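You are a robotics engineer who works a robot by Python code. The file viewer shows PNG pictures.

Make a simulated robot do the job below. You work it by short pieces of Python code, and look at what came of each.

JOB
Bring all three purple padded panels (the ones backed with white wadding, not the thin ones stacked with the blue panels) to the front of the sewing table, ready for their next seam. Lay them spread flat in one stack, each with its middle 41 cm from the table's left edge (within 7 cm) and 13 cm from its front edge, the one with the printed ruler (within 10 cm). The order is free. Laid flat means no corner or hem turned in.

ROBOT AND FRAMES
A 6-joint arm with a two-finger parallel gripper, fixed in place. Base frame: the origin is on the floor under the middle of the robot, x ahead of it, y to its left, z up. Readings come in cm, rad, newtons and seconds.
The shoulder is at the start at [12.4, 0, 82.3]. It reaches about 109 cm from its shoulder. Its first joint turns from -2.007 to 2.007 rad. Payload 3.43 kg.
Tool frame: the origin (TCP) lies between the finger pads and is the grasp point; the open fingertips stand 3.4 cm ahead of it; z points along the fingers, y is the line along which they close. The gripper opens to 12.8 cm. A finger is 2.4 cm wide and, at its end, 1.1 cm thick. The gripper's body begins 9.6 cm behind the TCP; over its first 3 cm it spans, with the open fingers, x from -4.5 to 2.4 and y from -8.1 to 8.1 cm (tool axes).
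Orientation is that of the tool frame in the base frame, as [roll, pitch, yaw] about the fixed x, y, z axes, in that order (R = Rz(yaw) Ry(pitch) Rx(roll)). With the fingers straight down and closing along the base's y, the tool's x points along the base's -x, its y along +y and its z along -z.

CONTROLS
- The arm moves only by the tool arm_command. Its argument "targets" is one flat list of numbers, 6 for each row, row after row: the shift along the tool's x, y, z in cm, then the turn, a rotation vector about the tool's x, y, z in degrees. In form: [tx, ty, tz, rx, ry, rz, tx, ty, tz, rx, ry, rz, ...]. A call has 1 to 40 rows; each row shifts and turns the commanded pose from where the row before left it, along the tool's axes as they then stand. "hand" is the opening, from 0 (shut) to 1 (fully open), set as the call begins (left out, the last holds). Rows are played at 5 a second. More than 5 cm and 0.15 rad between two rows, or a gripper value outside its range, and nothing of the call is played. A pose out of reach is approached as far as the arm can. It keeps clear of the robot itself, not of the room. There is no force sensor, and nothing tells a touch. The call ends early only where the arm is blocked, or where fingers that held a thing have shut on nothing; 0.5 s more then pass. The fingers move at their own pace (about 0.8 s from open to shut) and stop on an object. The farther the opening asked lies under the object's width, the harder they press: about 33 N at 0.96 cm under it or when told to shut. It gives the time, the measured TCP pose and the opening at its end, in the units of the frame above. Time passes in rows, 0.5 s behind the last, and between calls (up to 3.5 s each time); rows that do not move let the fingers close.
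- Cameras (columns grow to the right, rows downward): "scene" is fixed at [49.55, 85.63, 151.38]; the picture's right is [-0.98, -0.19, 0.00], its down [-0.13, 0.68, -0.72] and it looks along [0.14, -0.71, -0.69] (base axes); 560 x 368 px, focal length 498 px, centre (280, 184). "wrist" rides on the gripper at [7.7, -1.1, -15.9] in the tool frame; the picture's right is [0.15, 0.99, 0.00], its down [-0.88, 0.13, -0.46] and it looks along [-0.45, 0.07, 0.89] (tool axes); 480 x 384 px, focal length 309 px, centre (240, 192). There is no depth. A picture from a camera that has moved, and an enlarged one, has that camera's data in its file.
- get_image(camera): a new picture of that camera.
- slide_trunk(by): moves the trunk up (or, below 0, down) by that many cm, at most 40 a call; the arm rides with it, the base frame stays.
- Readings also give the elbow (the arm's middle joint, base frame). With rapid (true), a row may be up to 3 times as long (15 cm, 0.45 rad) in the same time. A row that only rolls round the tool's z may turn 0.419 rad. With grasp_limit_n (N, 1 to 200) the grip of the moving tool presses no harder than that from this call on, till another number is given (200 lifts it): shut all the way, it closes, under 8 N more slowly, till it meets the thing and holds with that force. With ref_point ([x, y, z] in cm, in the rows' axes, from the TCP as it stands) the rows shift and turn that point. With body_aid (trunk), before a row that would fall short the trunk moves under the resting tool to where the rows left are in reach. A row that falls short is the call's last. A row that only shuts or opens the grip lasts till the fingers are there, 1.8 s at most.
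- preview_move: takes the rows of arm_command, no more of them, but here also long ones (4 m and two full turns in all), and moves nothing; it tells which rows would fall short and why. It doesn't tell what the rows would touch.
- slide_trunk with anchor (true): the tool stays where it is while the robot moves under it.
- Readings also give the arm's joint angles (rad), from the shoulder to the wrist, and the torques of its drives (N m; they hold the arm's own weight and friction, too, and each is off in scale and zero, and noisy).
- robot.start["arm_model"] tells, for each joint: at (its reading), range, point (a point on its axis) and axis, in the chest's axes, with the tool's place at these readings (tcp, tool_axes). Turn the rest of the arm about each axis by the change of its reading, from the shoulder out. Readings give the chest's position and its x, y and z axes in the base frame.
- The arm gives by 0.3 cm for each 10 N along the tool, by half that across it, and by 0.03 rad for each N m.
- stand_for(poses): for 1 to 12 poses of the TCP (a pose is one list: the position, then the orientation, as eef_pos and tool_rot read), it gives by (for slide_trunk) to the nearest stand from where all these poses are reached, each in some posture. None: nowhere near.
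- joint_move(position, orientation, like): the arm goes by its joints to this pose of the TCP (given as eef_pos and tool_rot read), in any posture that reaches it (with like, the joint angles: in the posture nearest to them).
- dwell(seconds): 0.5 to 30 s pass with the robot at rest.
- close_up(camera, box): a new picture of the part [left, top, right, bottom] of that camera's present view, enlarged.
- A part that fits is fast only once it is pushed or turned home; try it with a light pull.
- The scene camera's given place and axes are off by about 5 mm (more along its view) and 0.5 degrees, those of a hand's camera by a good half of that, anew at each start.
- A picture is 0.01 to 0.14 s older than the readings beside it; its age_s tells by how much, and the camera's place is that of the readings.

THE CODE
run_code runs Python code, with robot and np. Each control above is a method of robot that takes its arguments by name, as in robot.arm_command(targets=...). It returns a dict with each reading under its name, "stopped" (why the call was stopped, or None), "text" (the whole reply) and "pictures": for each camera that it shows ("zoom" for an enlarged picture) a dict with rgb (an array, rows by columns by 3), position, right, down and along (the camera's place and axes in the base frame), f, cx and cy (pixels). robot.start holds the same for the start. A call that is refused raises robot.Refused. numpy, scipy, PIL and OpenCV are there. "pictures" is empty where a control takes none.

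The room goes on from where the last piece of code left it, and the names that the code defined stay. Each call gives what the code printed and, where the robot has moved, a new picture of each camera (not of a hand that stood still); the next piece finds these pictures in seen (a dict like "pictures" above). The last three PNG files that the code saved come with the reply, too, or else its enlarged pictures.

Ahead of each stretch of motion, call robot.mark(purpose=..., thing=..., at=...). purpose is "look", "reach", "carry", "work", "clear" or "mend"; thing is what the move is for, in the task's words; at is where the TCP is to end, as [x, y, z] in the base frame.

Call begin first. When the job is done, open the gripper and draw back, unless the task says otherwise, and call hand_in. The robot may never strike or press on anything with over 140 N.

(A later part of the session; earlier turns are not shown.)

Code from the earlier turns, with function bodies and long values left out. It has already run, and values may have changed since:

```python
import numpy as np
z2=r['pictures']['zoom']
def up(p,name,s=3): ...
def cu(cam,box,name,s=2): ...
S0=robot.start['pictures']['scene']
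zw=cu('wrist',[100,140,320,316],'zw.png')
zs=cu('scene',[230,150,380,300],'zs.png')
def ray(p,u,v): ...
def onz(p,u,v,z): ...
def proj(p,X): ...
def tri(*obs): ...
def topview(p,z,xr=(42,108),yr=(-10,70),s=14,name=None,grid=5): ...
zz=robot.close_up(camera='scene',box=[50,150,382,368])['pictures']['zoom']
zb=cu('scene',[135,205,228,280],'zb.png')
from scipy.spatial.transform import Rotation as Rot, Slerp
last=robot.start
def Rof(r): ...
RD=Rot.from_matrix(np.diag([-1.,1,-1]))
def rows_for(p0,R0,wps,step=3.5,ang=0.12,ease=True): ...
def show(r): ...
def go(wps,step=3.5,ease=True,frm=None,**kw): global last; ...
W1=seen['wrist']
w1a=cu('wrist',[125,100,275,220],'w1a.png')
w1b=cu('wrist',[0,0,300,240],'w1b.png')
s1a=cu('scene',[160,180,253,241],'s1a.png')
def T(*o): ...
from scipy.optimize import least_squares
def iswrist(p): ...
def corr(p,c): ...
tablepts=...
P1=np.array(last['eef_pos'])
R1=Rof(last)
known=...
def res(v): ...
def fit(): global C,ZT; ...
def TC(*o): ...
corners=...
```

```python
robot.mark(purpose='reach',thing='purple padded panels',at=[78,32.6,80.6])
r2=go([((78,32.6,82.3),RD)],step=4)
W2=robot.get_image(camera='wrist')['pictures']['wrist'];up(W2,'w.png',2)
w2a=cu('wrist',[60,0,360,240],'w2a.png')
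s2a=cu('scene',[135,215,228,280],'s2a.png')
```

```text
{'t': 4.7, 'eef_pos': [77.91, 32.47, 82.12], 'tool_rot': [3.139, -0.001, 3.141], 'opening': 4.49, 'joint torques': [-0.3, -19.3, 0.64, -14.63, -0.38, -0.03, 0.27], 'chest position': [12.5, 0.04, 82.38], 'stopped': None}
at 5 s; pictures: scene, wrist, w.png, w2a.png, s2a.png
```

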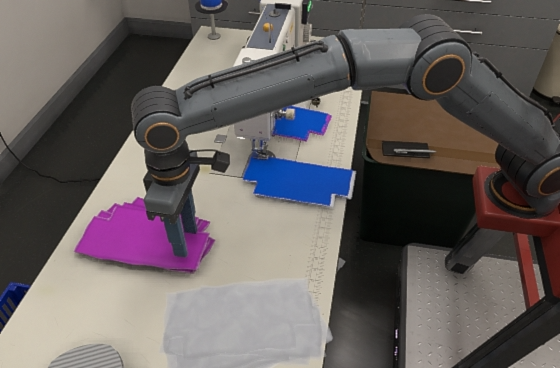

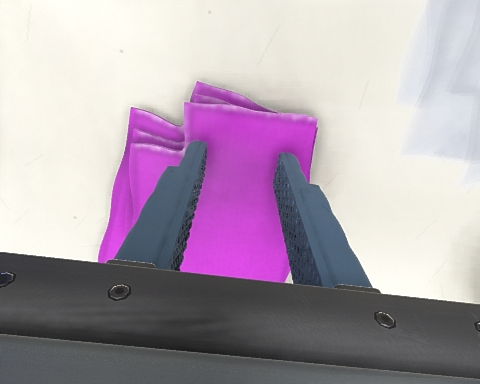

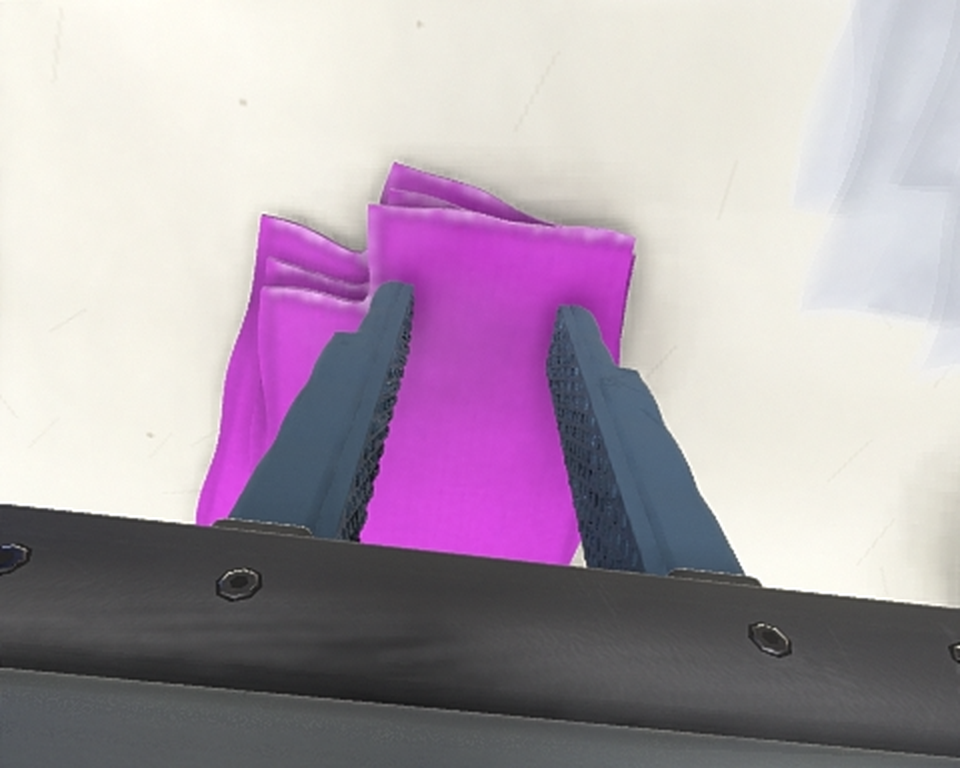

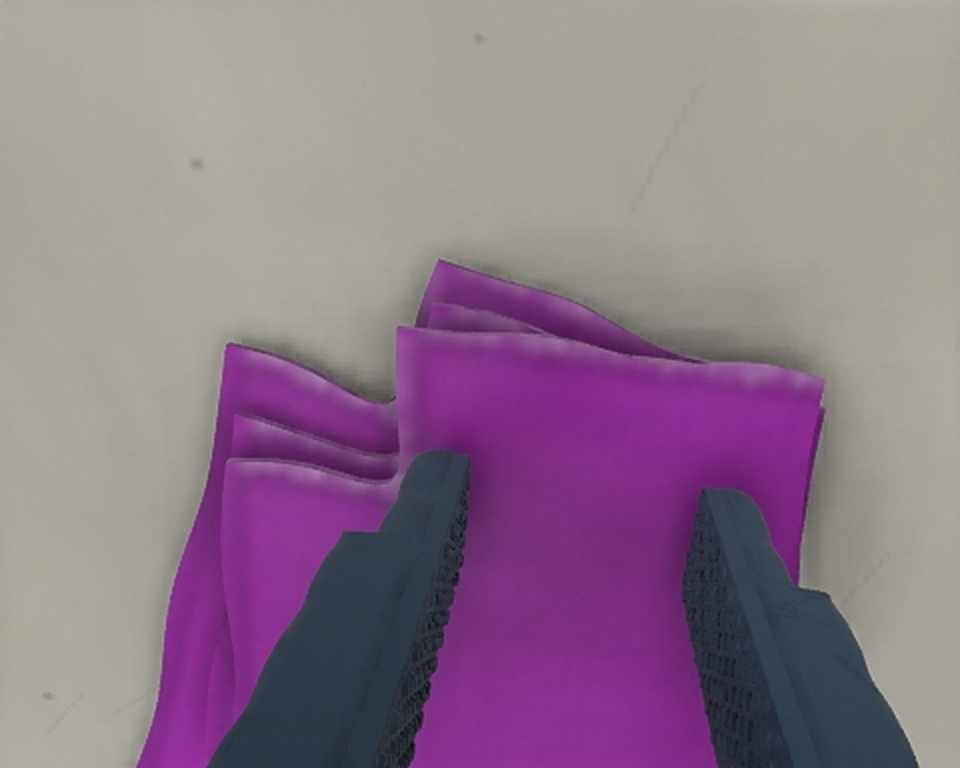

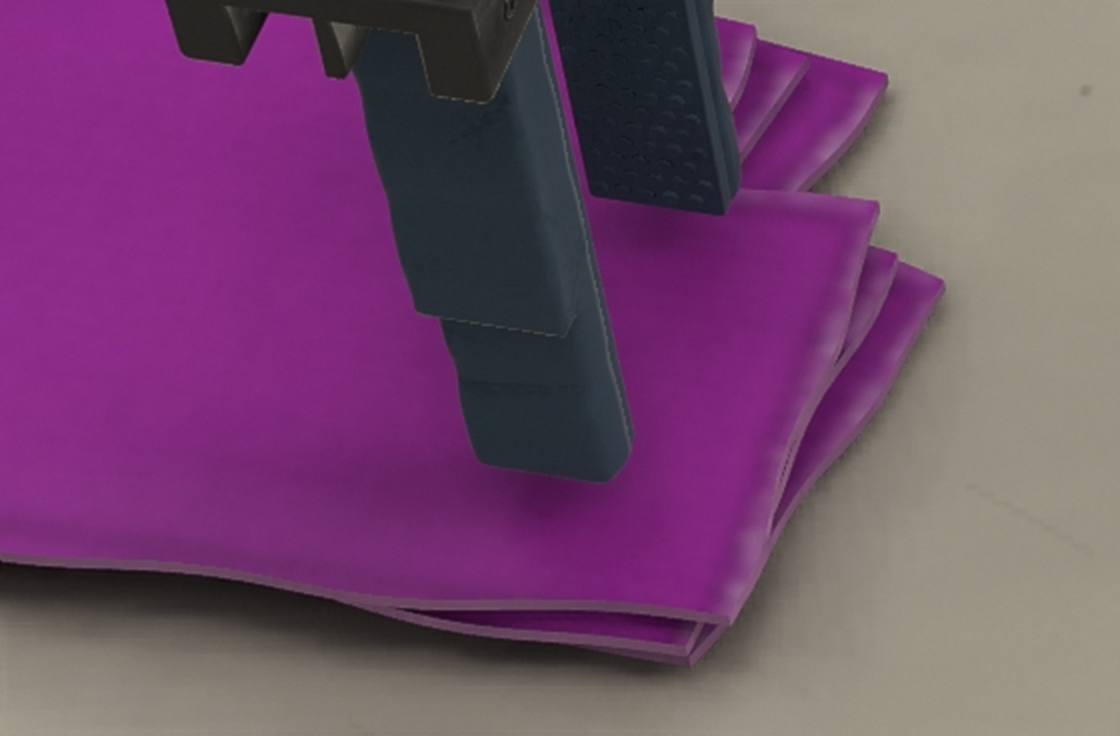

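```python
tablepts[0]+= [(w2a,196,163)];tablepts[1]+=[(w2a,479,39)];tablepts[2]+=[(w2a,48,696)]
P2=np.array(last['eef_pos']);R2=Rof(last)
known+=[(s2a,725,214,P2+R2.apply([1.2,-2.245,3.4]),.15),(s2a,590,195,P2+R2.apply([-1.2,-2.245,3.4]),.15)]
fit()
for (n,a,b),c in zip(corners,[(440,260),(434,303),(398,327),(227,343),(236,414),(227,459),(824,380),(825,408)]): print(n,TC((w1a,*a),(zb,*b),(w2a,*c)))
```

```text
[-0.02  0.19 -0.77 -0.75 -0.13  0.06 -0.23  0.05  0.48  0.26 -0.05  0.44
 75.77] [0.34 0.36 0.31 0.23 0.21 0.18 0.11 0.1  0.18 0.17 0.12 0.18 0.18] 10.006401534157114
bot tabR (array([73.57, 28.92, 76.17]), array([0.04, 0.02, 0.04]))
mid tabR (array([74.33, 28.9 , 76.82]), array([0.07, 0.04, 0.06]))
top tabR (array([74.8 , 28.3 , 77.34]), array([0.05, 0.02, 0.05]))
bot sideR (array([75.89, 24.54, 76.15]), array([0.02, 0.03, 0.03]))
mid sideR (array([77.24, 24.85, 76.63]), array([0.03, 0.03, 0.03]))
top sideR (array([78.1 , 24.84, 77.26]), array([0.03, 0.02, 0.04]))
top L (array([74.61, 37.02, 77.36]), array([0.08, 0.03, 0.07]))
mid L (array([75.33, 37.36, 76.72]), array([0.1 , 0.05, 0.08]))
at 5 s; pictures: none, as the robot has not moved
```

```python
def rel(d,step=2.0,ease=True,**kw):
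    return go([(np.array(d,float),RD)],step=step,ease=ease,frm=(np.zeros(3),RD),**kw)
robot.mark(purpose='reach',thing='purple padded panels',at=[77.9,32.5,80.25])
r3=rel([0,0,-1.87],step=0.8)
w3a=cu('wrist',[60,0,360,240],'w3a.png')
s3a=cu('scene',[135,215,228,280],'s3a.png')
```

```text
{'t': 5.8, 'eef_pos': [78.23, 32.69, 80.59], 'tool_rot': [3.141, 0.001, 3.141], 'opening': 4.49, 'joint torques': [0.46, -18.47, 0.97, -13.4, -0.23, -0.1, 0.03], 'chest position': [12.5, 0.04, 82.38], 'stopped': None}
at 6 s; pictures: scene, wrist, w3a.png, s3a.png
```

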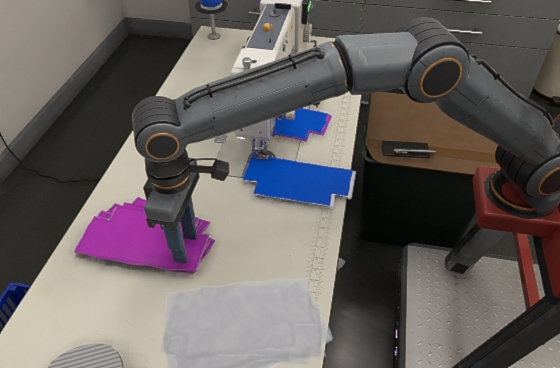

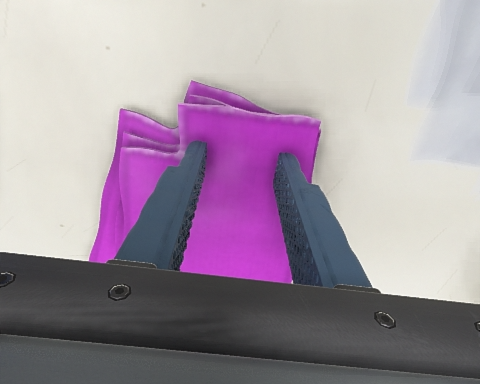

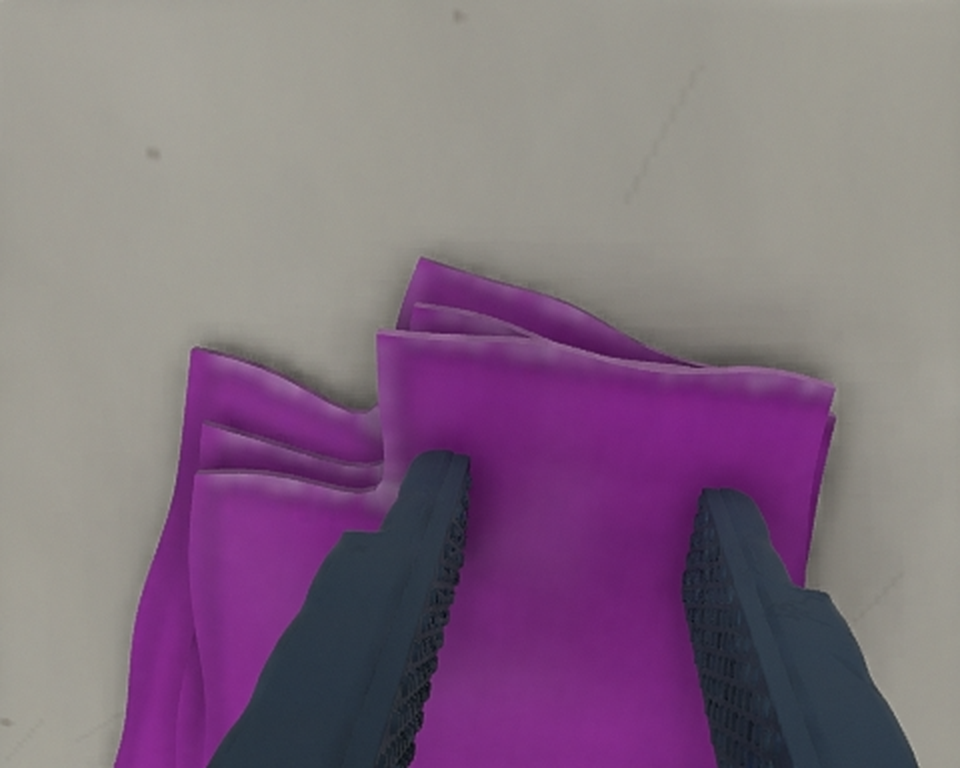

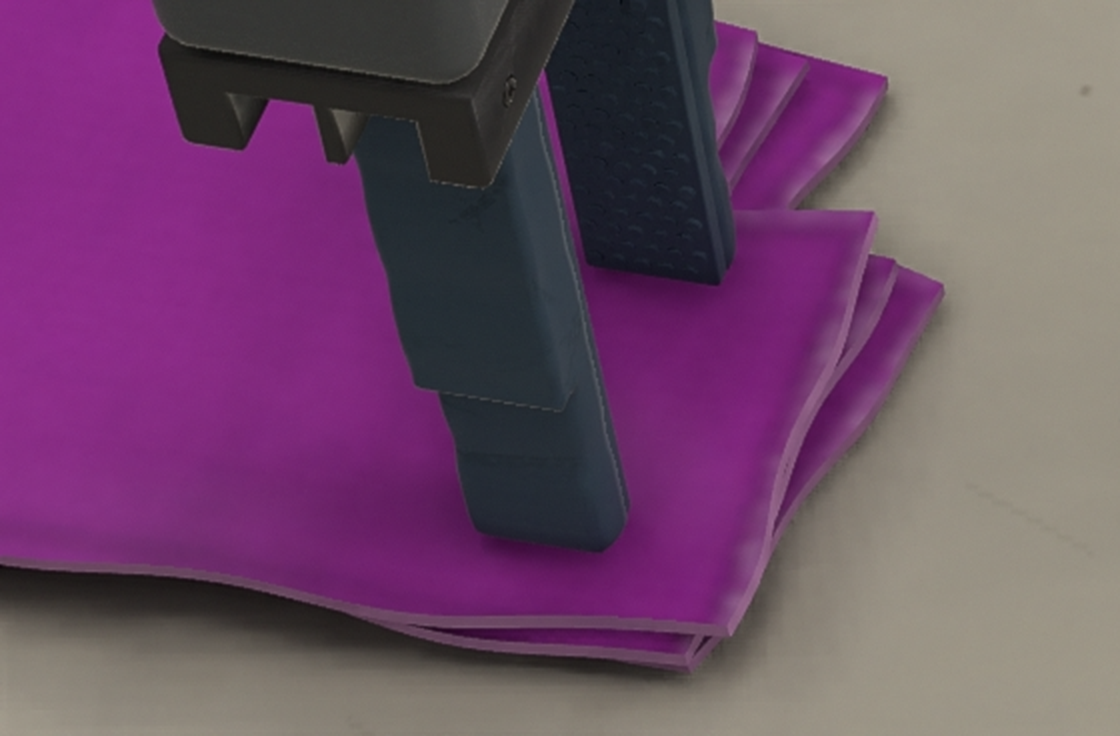

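```python
robot.mark(purpose='carry',thing='purple padded panels',at=[55.2,28.0,80.25])
r4=go([((0,0,-.3),RD),((-.5,-.12,-.3),RD),((-2.5,-.6,-.3),RD)],step=.7,ease=False,frm=(np.zeros(3),RD))
w4a=cu('wrist',[60,0,360,240],'w4a.png')
s4a=cu('scene',[65,180,245,298],'s4a.png')
```

```text
{'t': 7.2, 'eef_pos': [75.69, 32.19, 80.35], 'tool_rot': [3.139, 0.004, 3.141], 'opening': 4.48, 'joint torques': [-1.46, -17.36, 1.5, -13.32, -0.17, 0.24, 0.18], 'chest position': [12.5, 0.04, 82.38], 'stopped': None}
at 7 s; pictures: scene, wrist, w4a.png, s4a.png
```

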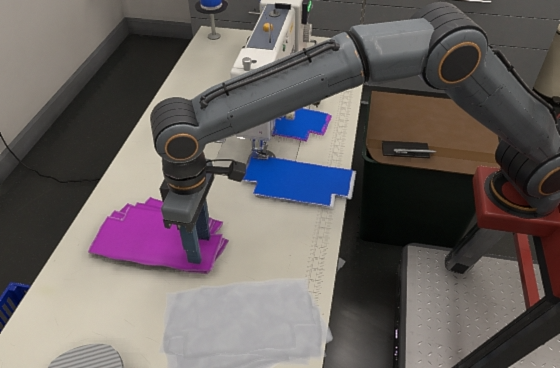

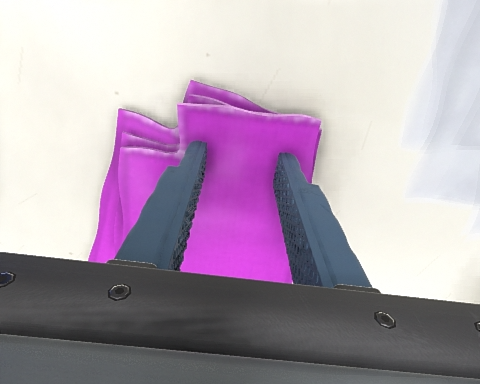

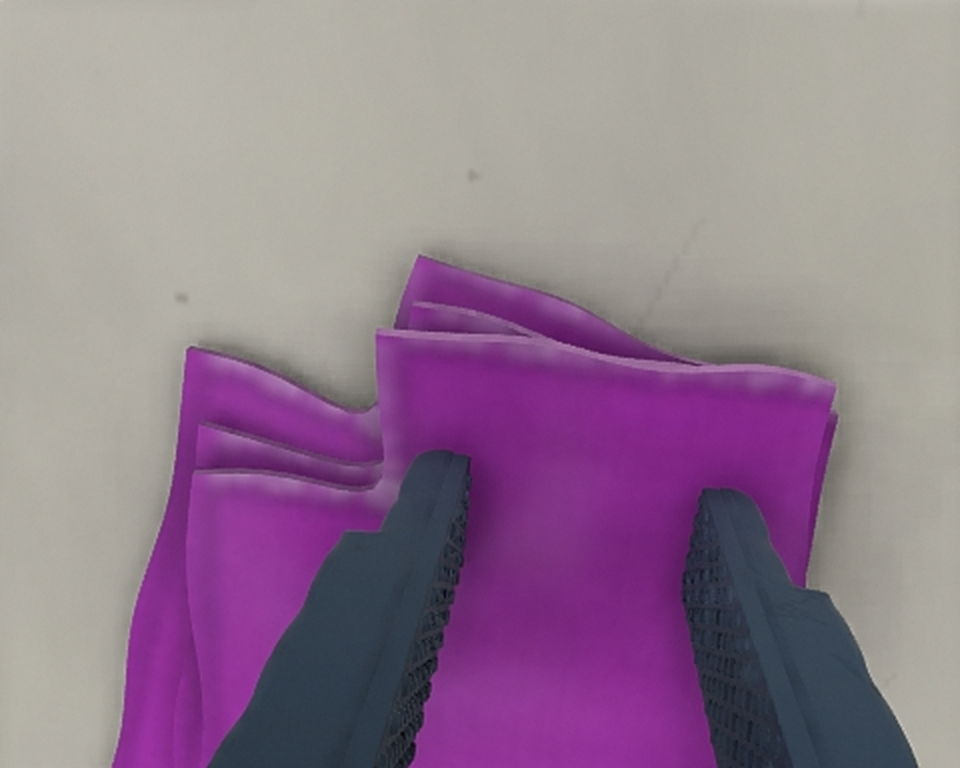

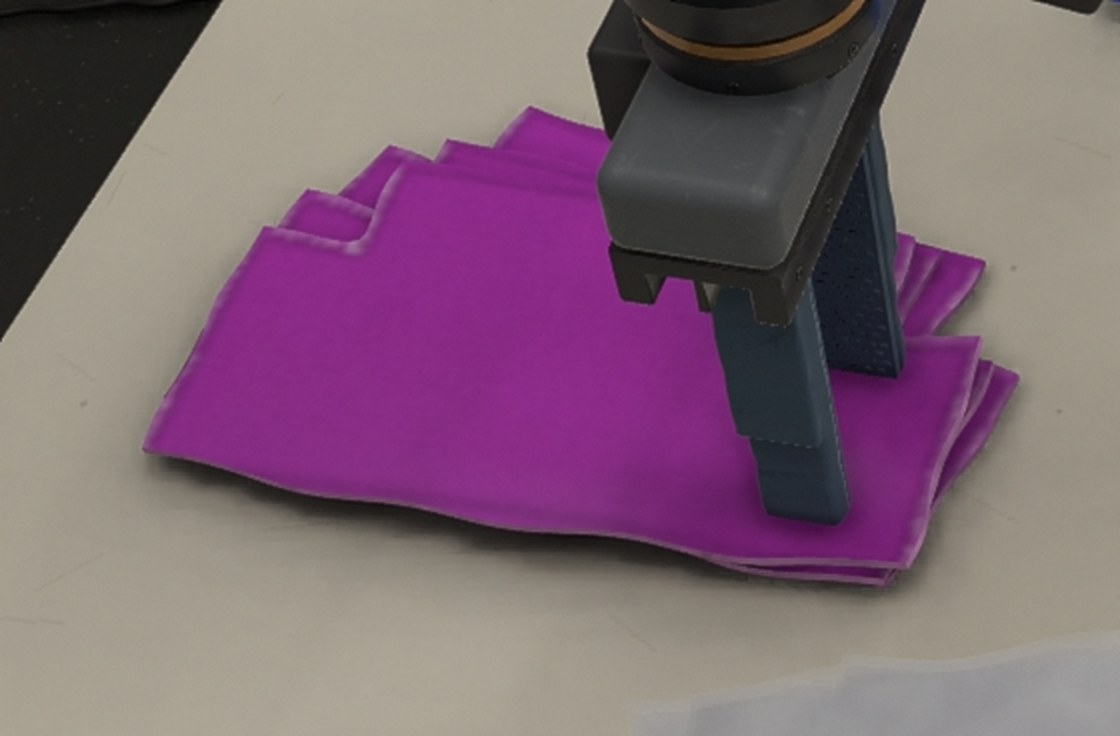

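```python
robot.mark(purpose='carry',thing='purple padded panels',at=[55.3,27.7,80.35])
R3=Rot.from_euler('z',3,degrees=True)*RD
r5=go([((-20.4,-4.5,0),R3)],step=1.8,frm=(np.zeros(3),RD))
s5=robot.close_up(camera='scene',box=[160,170,360,301])['pictures']['zoom'];up(s5,'s5.png',2)
topview(corr(s5,C),ZT+1,xr=(44,84),yr=(5,50),s=22,name='top.png');
```

```text
{'t': 11.1, 'eef_pos': [55.11, 27.63, 80.21], 'tool_rot': [3.14, 0.005, -3.086], 'opening': 4.48, 'joint torques': [-0.88, -8.02, 0.31, -10.83, -0.12, 0.21, 0.18], 'chest position': [12.5, 0.03, 82.38], 'stopped': None}
at 11 s; pictures: scene, wrist, s5.png, top.png
```

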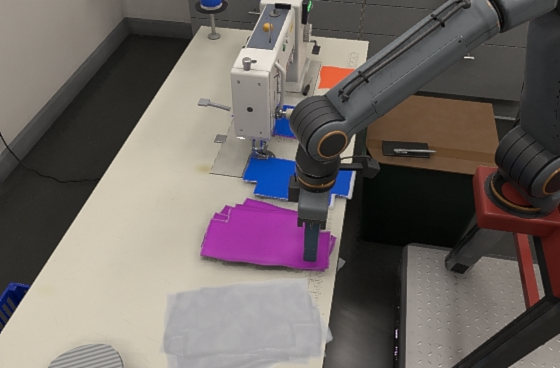

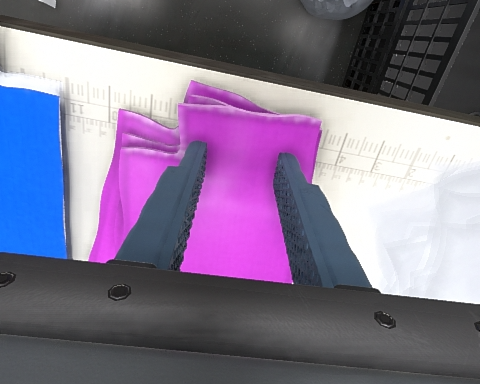

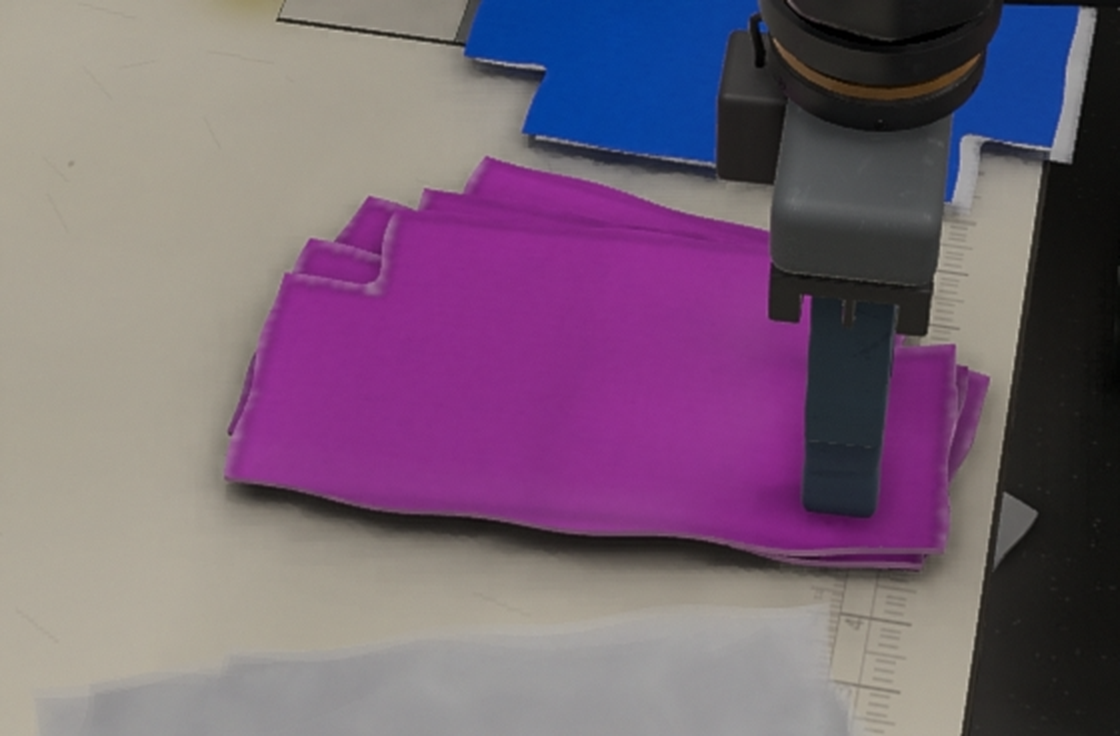

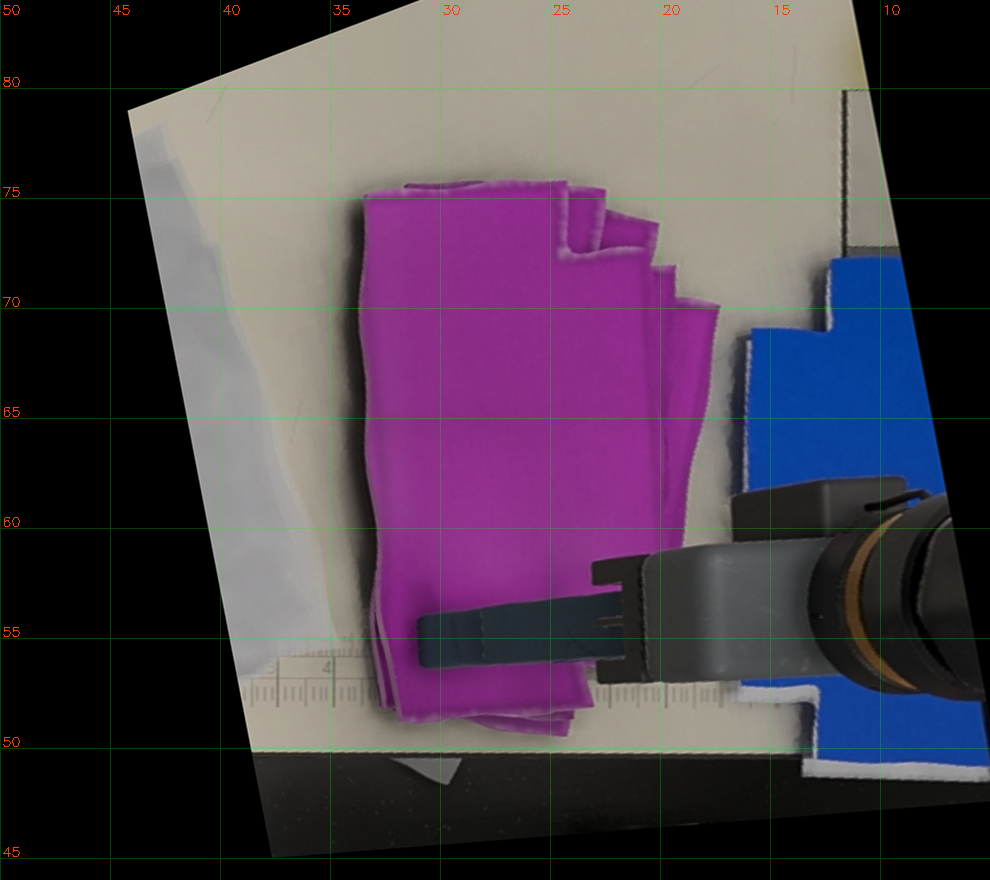

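```python
robot.mark(purpose='clear',thing='purple padded panels',at=[47,27.6,101])
rel([0,0,3],step=1.5,ease=False)
go([((47,27.6,101),None)],step=4.5,hand=1.0)
s6=robot.close_up(camera='scene',box=[180,175,350,287])['pictures']['zoom'];up(s6,'s6.png',2)
w6=robot.close_up(camera='wrist',box=[100,90,360,298])['pictures']['zoom'];up(w6,'w6.png',2)
topview(corr(w6,C),ZT+1,xr=(44,84),yr=(5,50),s=22,name='top.png');
```

```text
{'t': 11.9, 'eef_pos': [54.89, 27.62, 83.13], 'tool_rot': [3.14, 0.006, -3.088], 'opening': 4.52, 'joint torques': [-0.85, -9.1, 1.26, -13.89, -0.29, 0.08, 0.14], 'chest position': [12.51, 0.04, 82.38], 'stopped': None}
{'t': 13.6, 'eef_pos': [47.48, 27.76, 100.85], 'tool_rot': [3.139, 0.005, -3.087], 'opening': 12.8, 'joint torques': [0.01, -5.33, 1.04, -14.07, -0.31, -0.08, 0.1], 'chest position': [12.51, 0.04, 82.38], 'stopped': None}
at 14 s; pictures: scene, wrist, s6.png, w6.png, top.png
```

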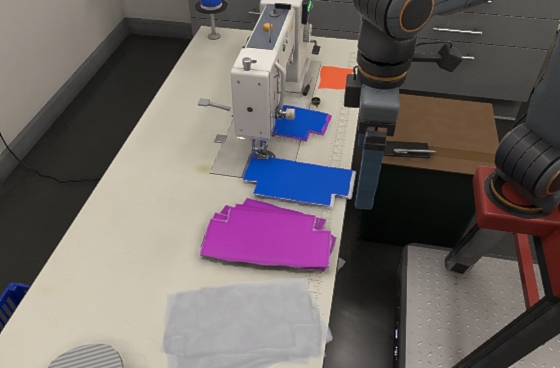

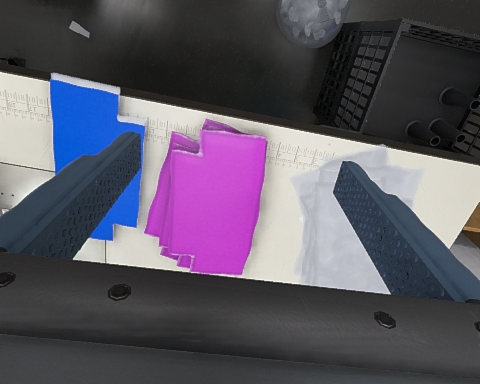

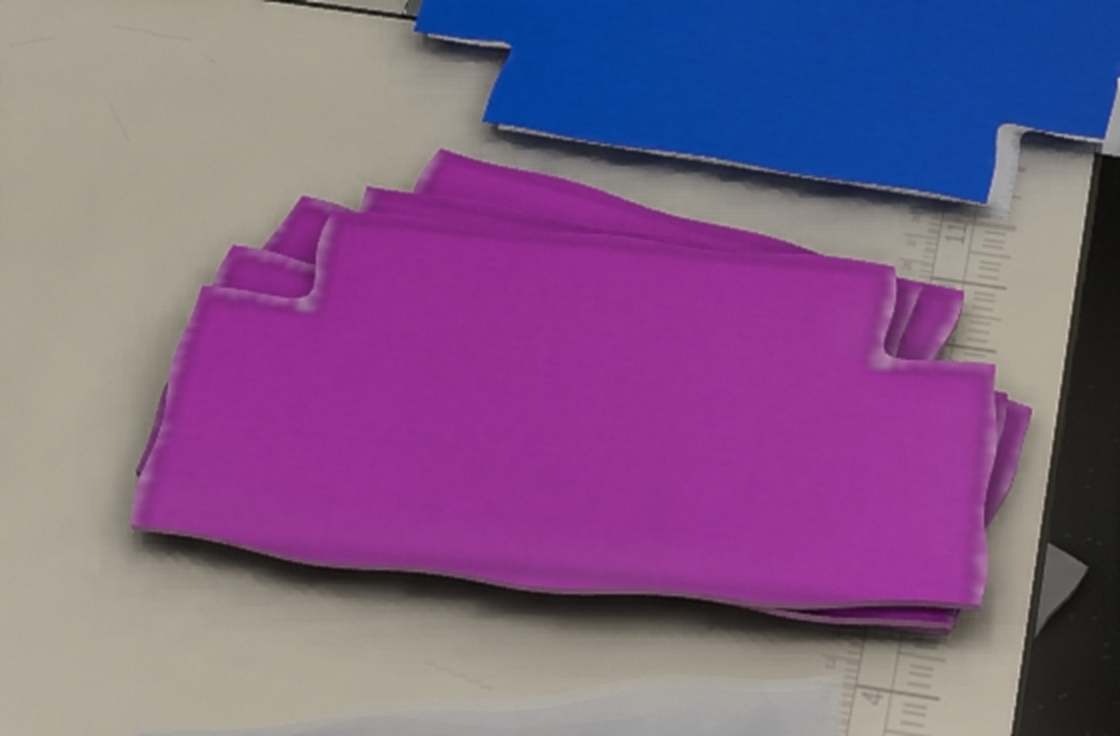

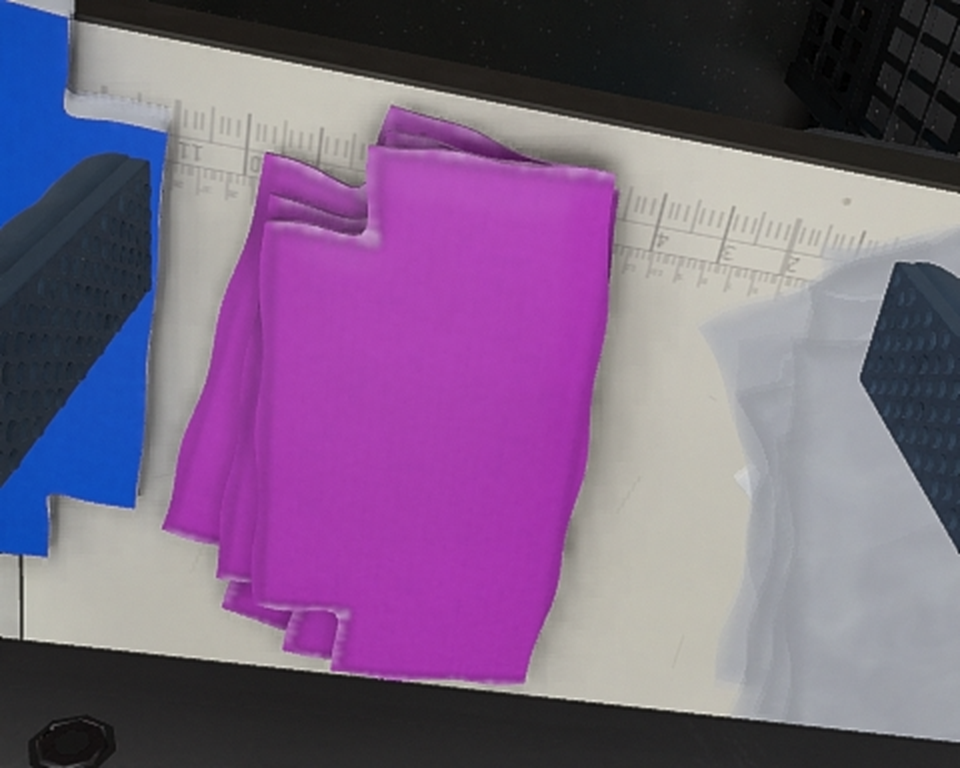

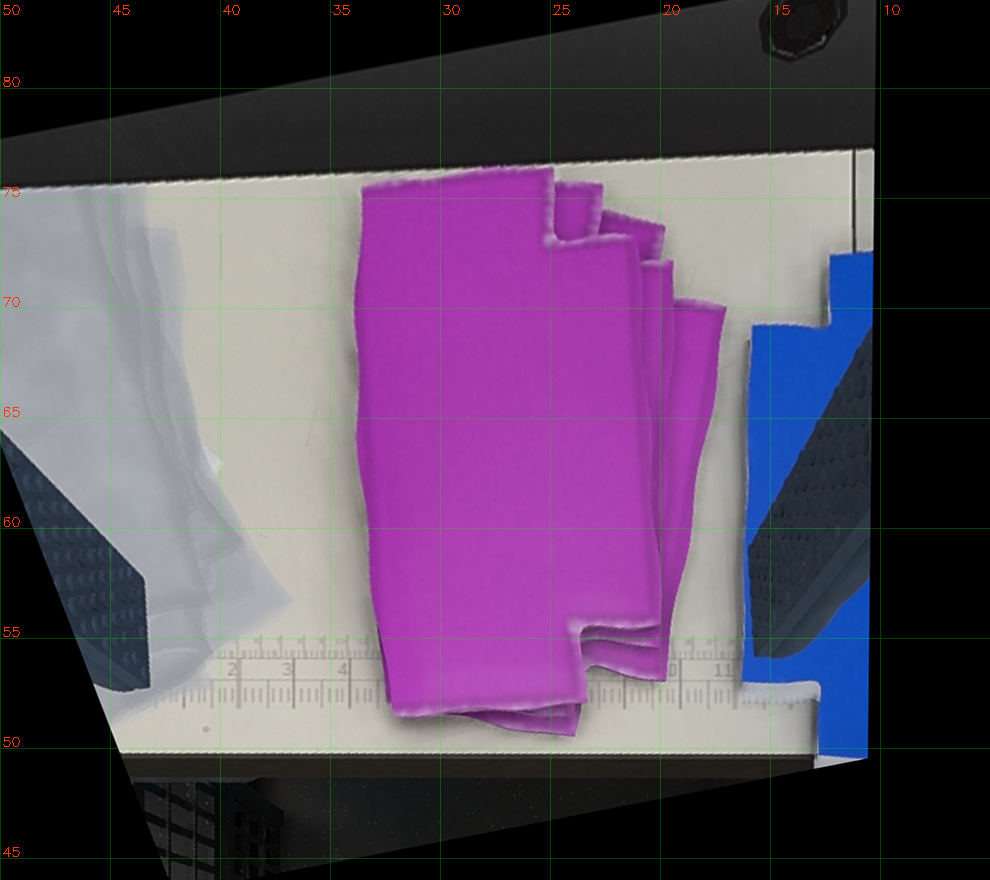

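```python
W=corr(seen['wrist'],C);q=corr(w6,C)
L=onz(W,462,230,ZT);F=onz(q,250,49,ZT);print('left edge',L,'front edge',F)
for n,a,b,z in [('top',(264,222),(255,596),1.55),('mid',(269,195),(218,576),1.0),('bot',(265,153),(163,527),.4)]:
    A=onz(q,a[0]/2,a[1]/2,ZT+z);B=onz(q,b[0]/2,b[1]/2,ZT+z);d=(B-A)/np.linalg.norm(B-A)
    m=(A+B)/2+6.7*np.array([-d[1],d[0],0]);print(n,'from left %.1f, from front %.1f'%(L[1]-m[1],m[0]-F[0]))
```

```text
left edge [60.63 66.27 75.77] front edge [49.81 27.61 75.77]
top from left 39.0, from front 13.6
mid from left 39.8, from front 13.7
bot from left 41.4, from front 13.1
at 14 s; pictures: none, as the robot has not moved
```

Request:
hand_in()

```text
Handed in.
```

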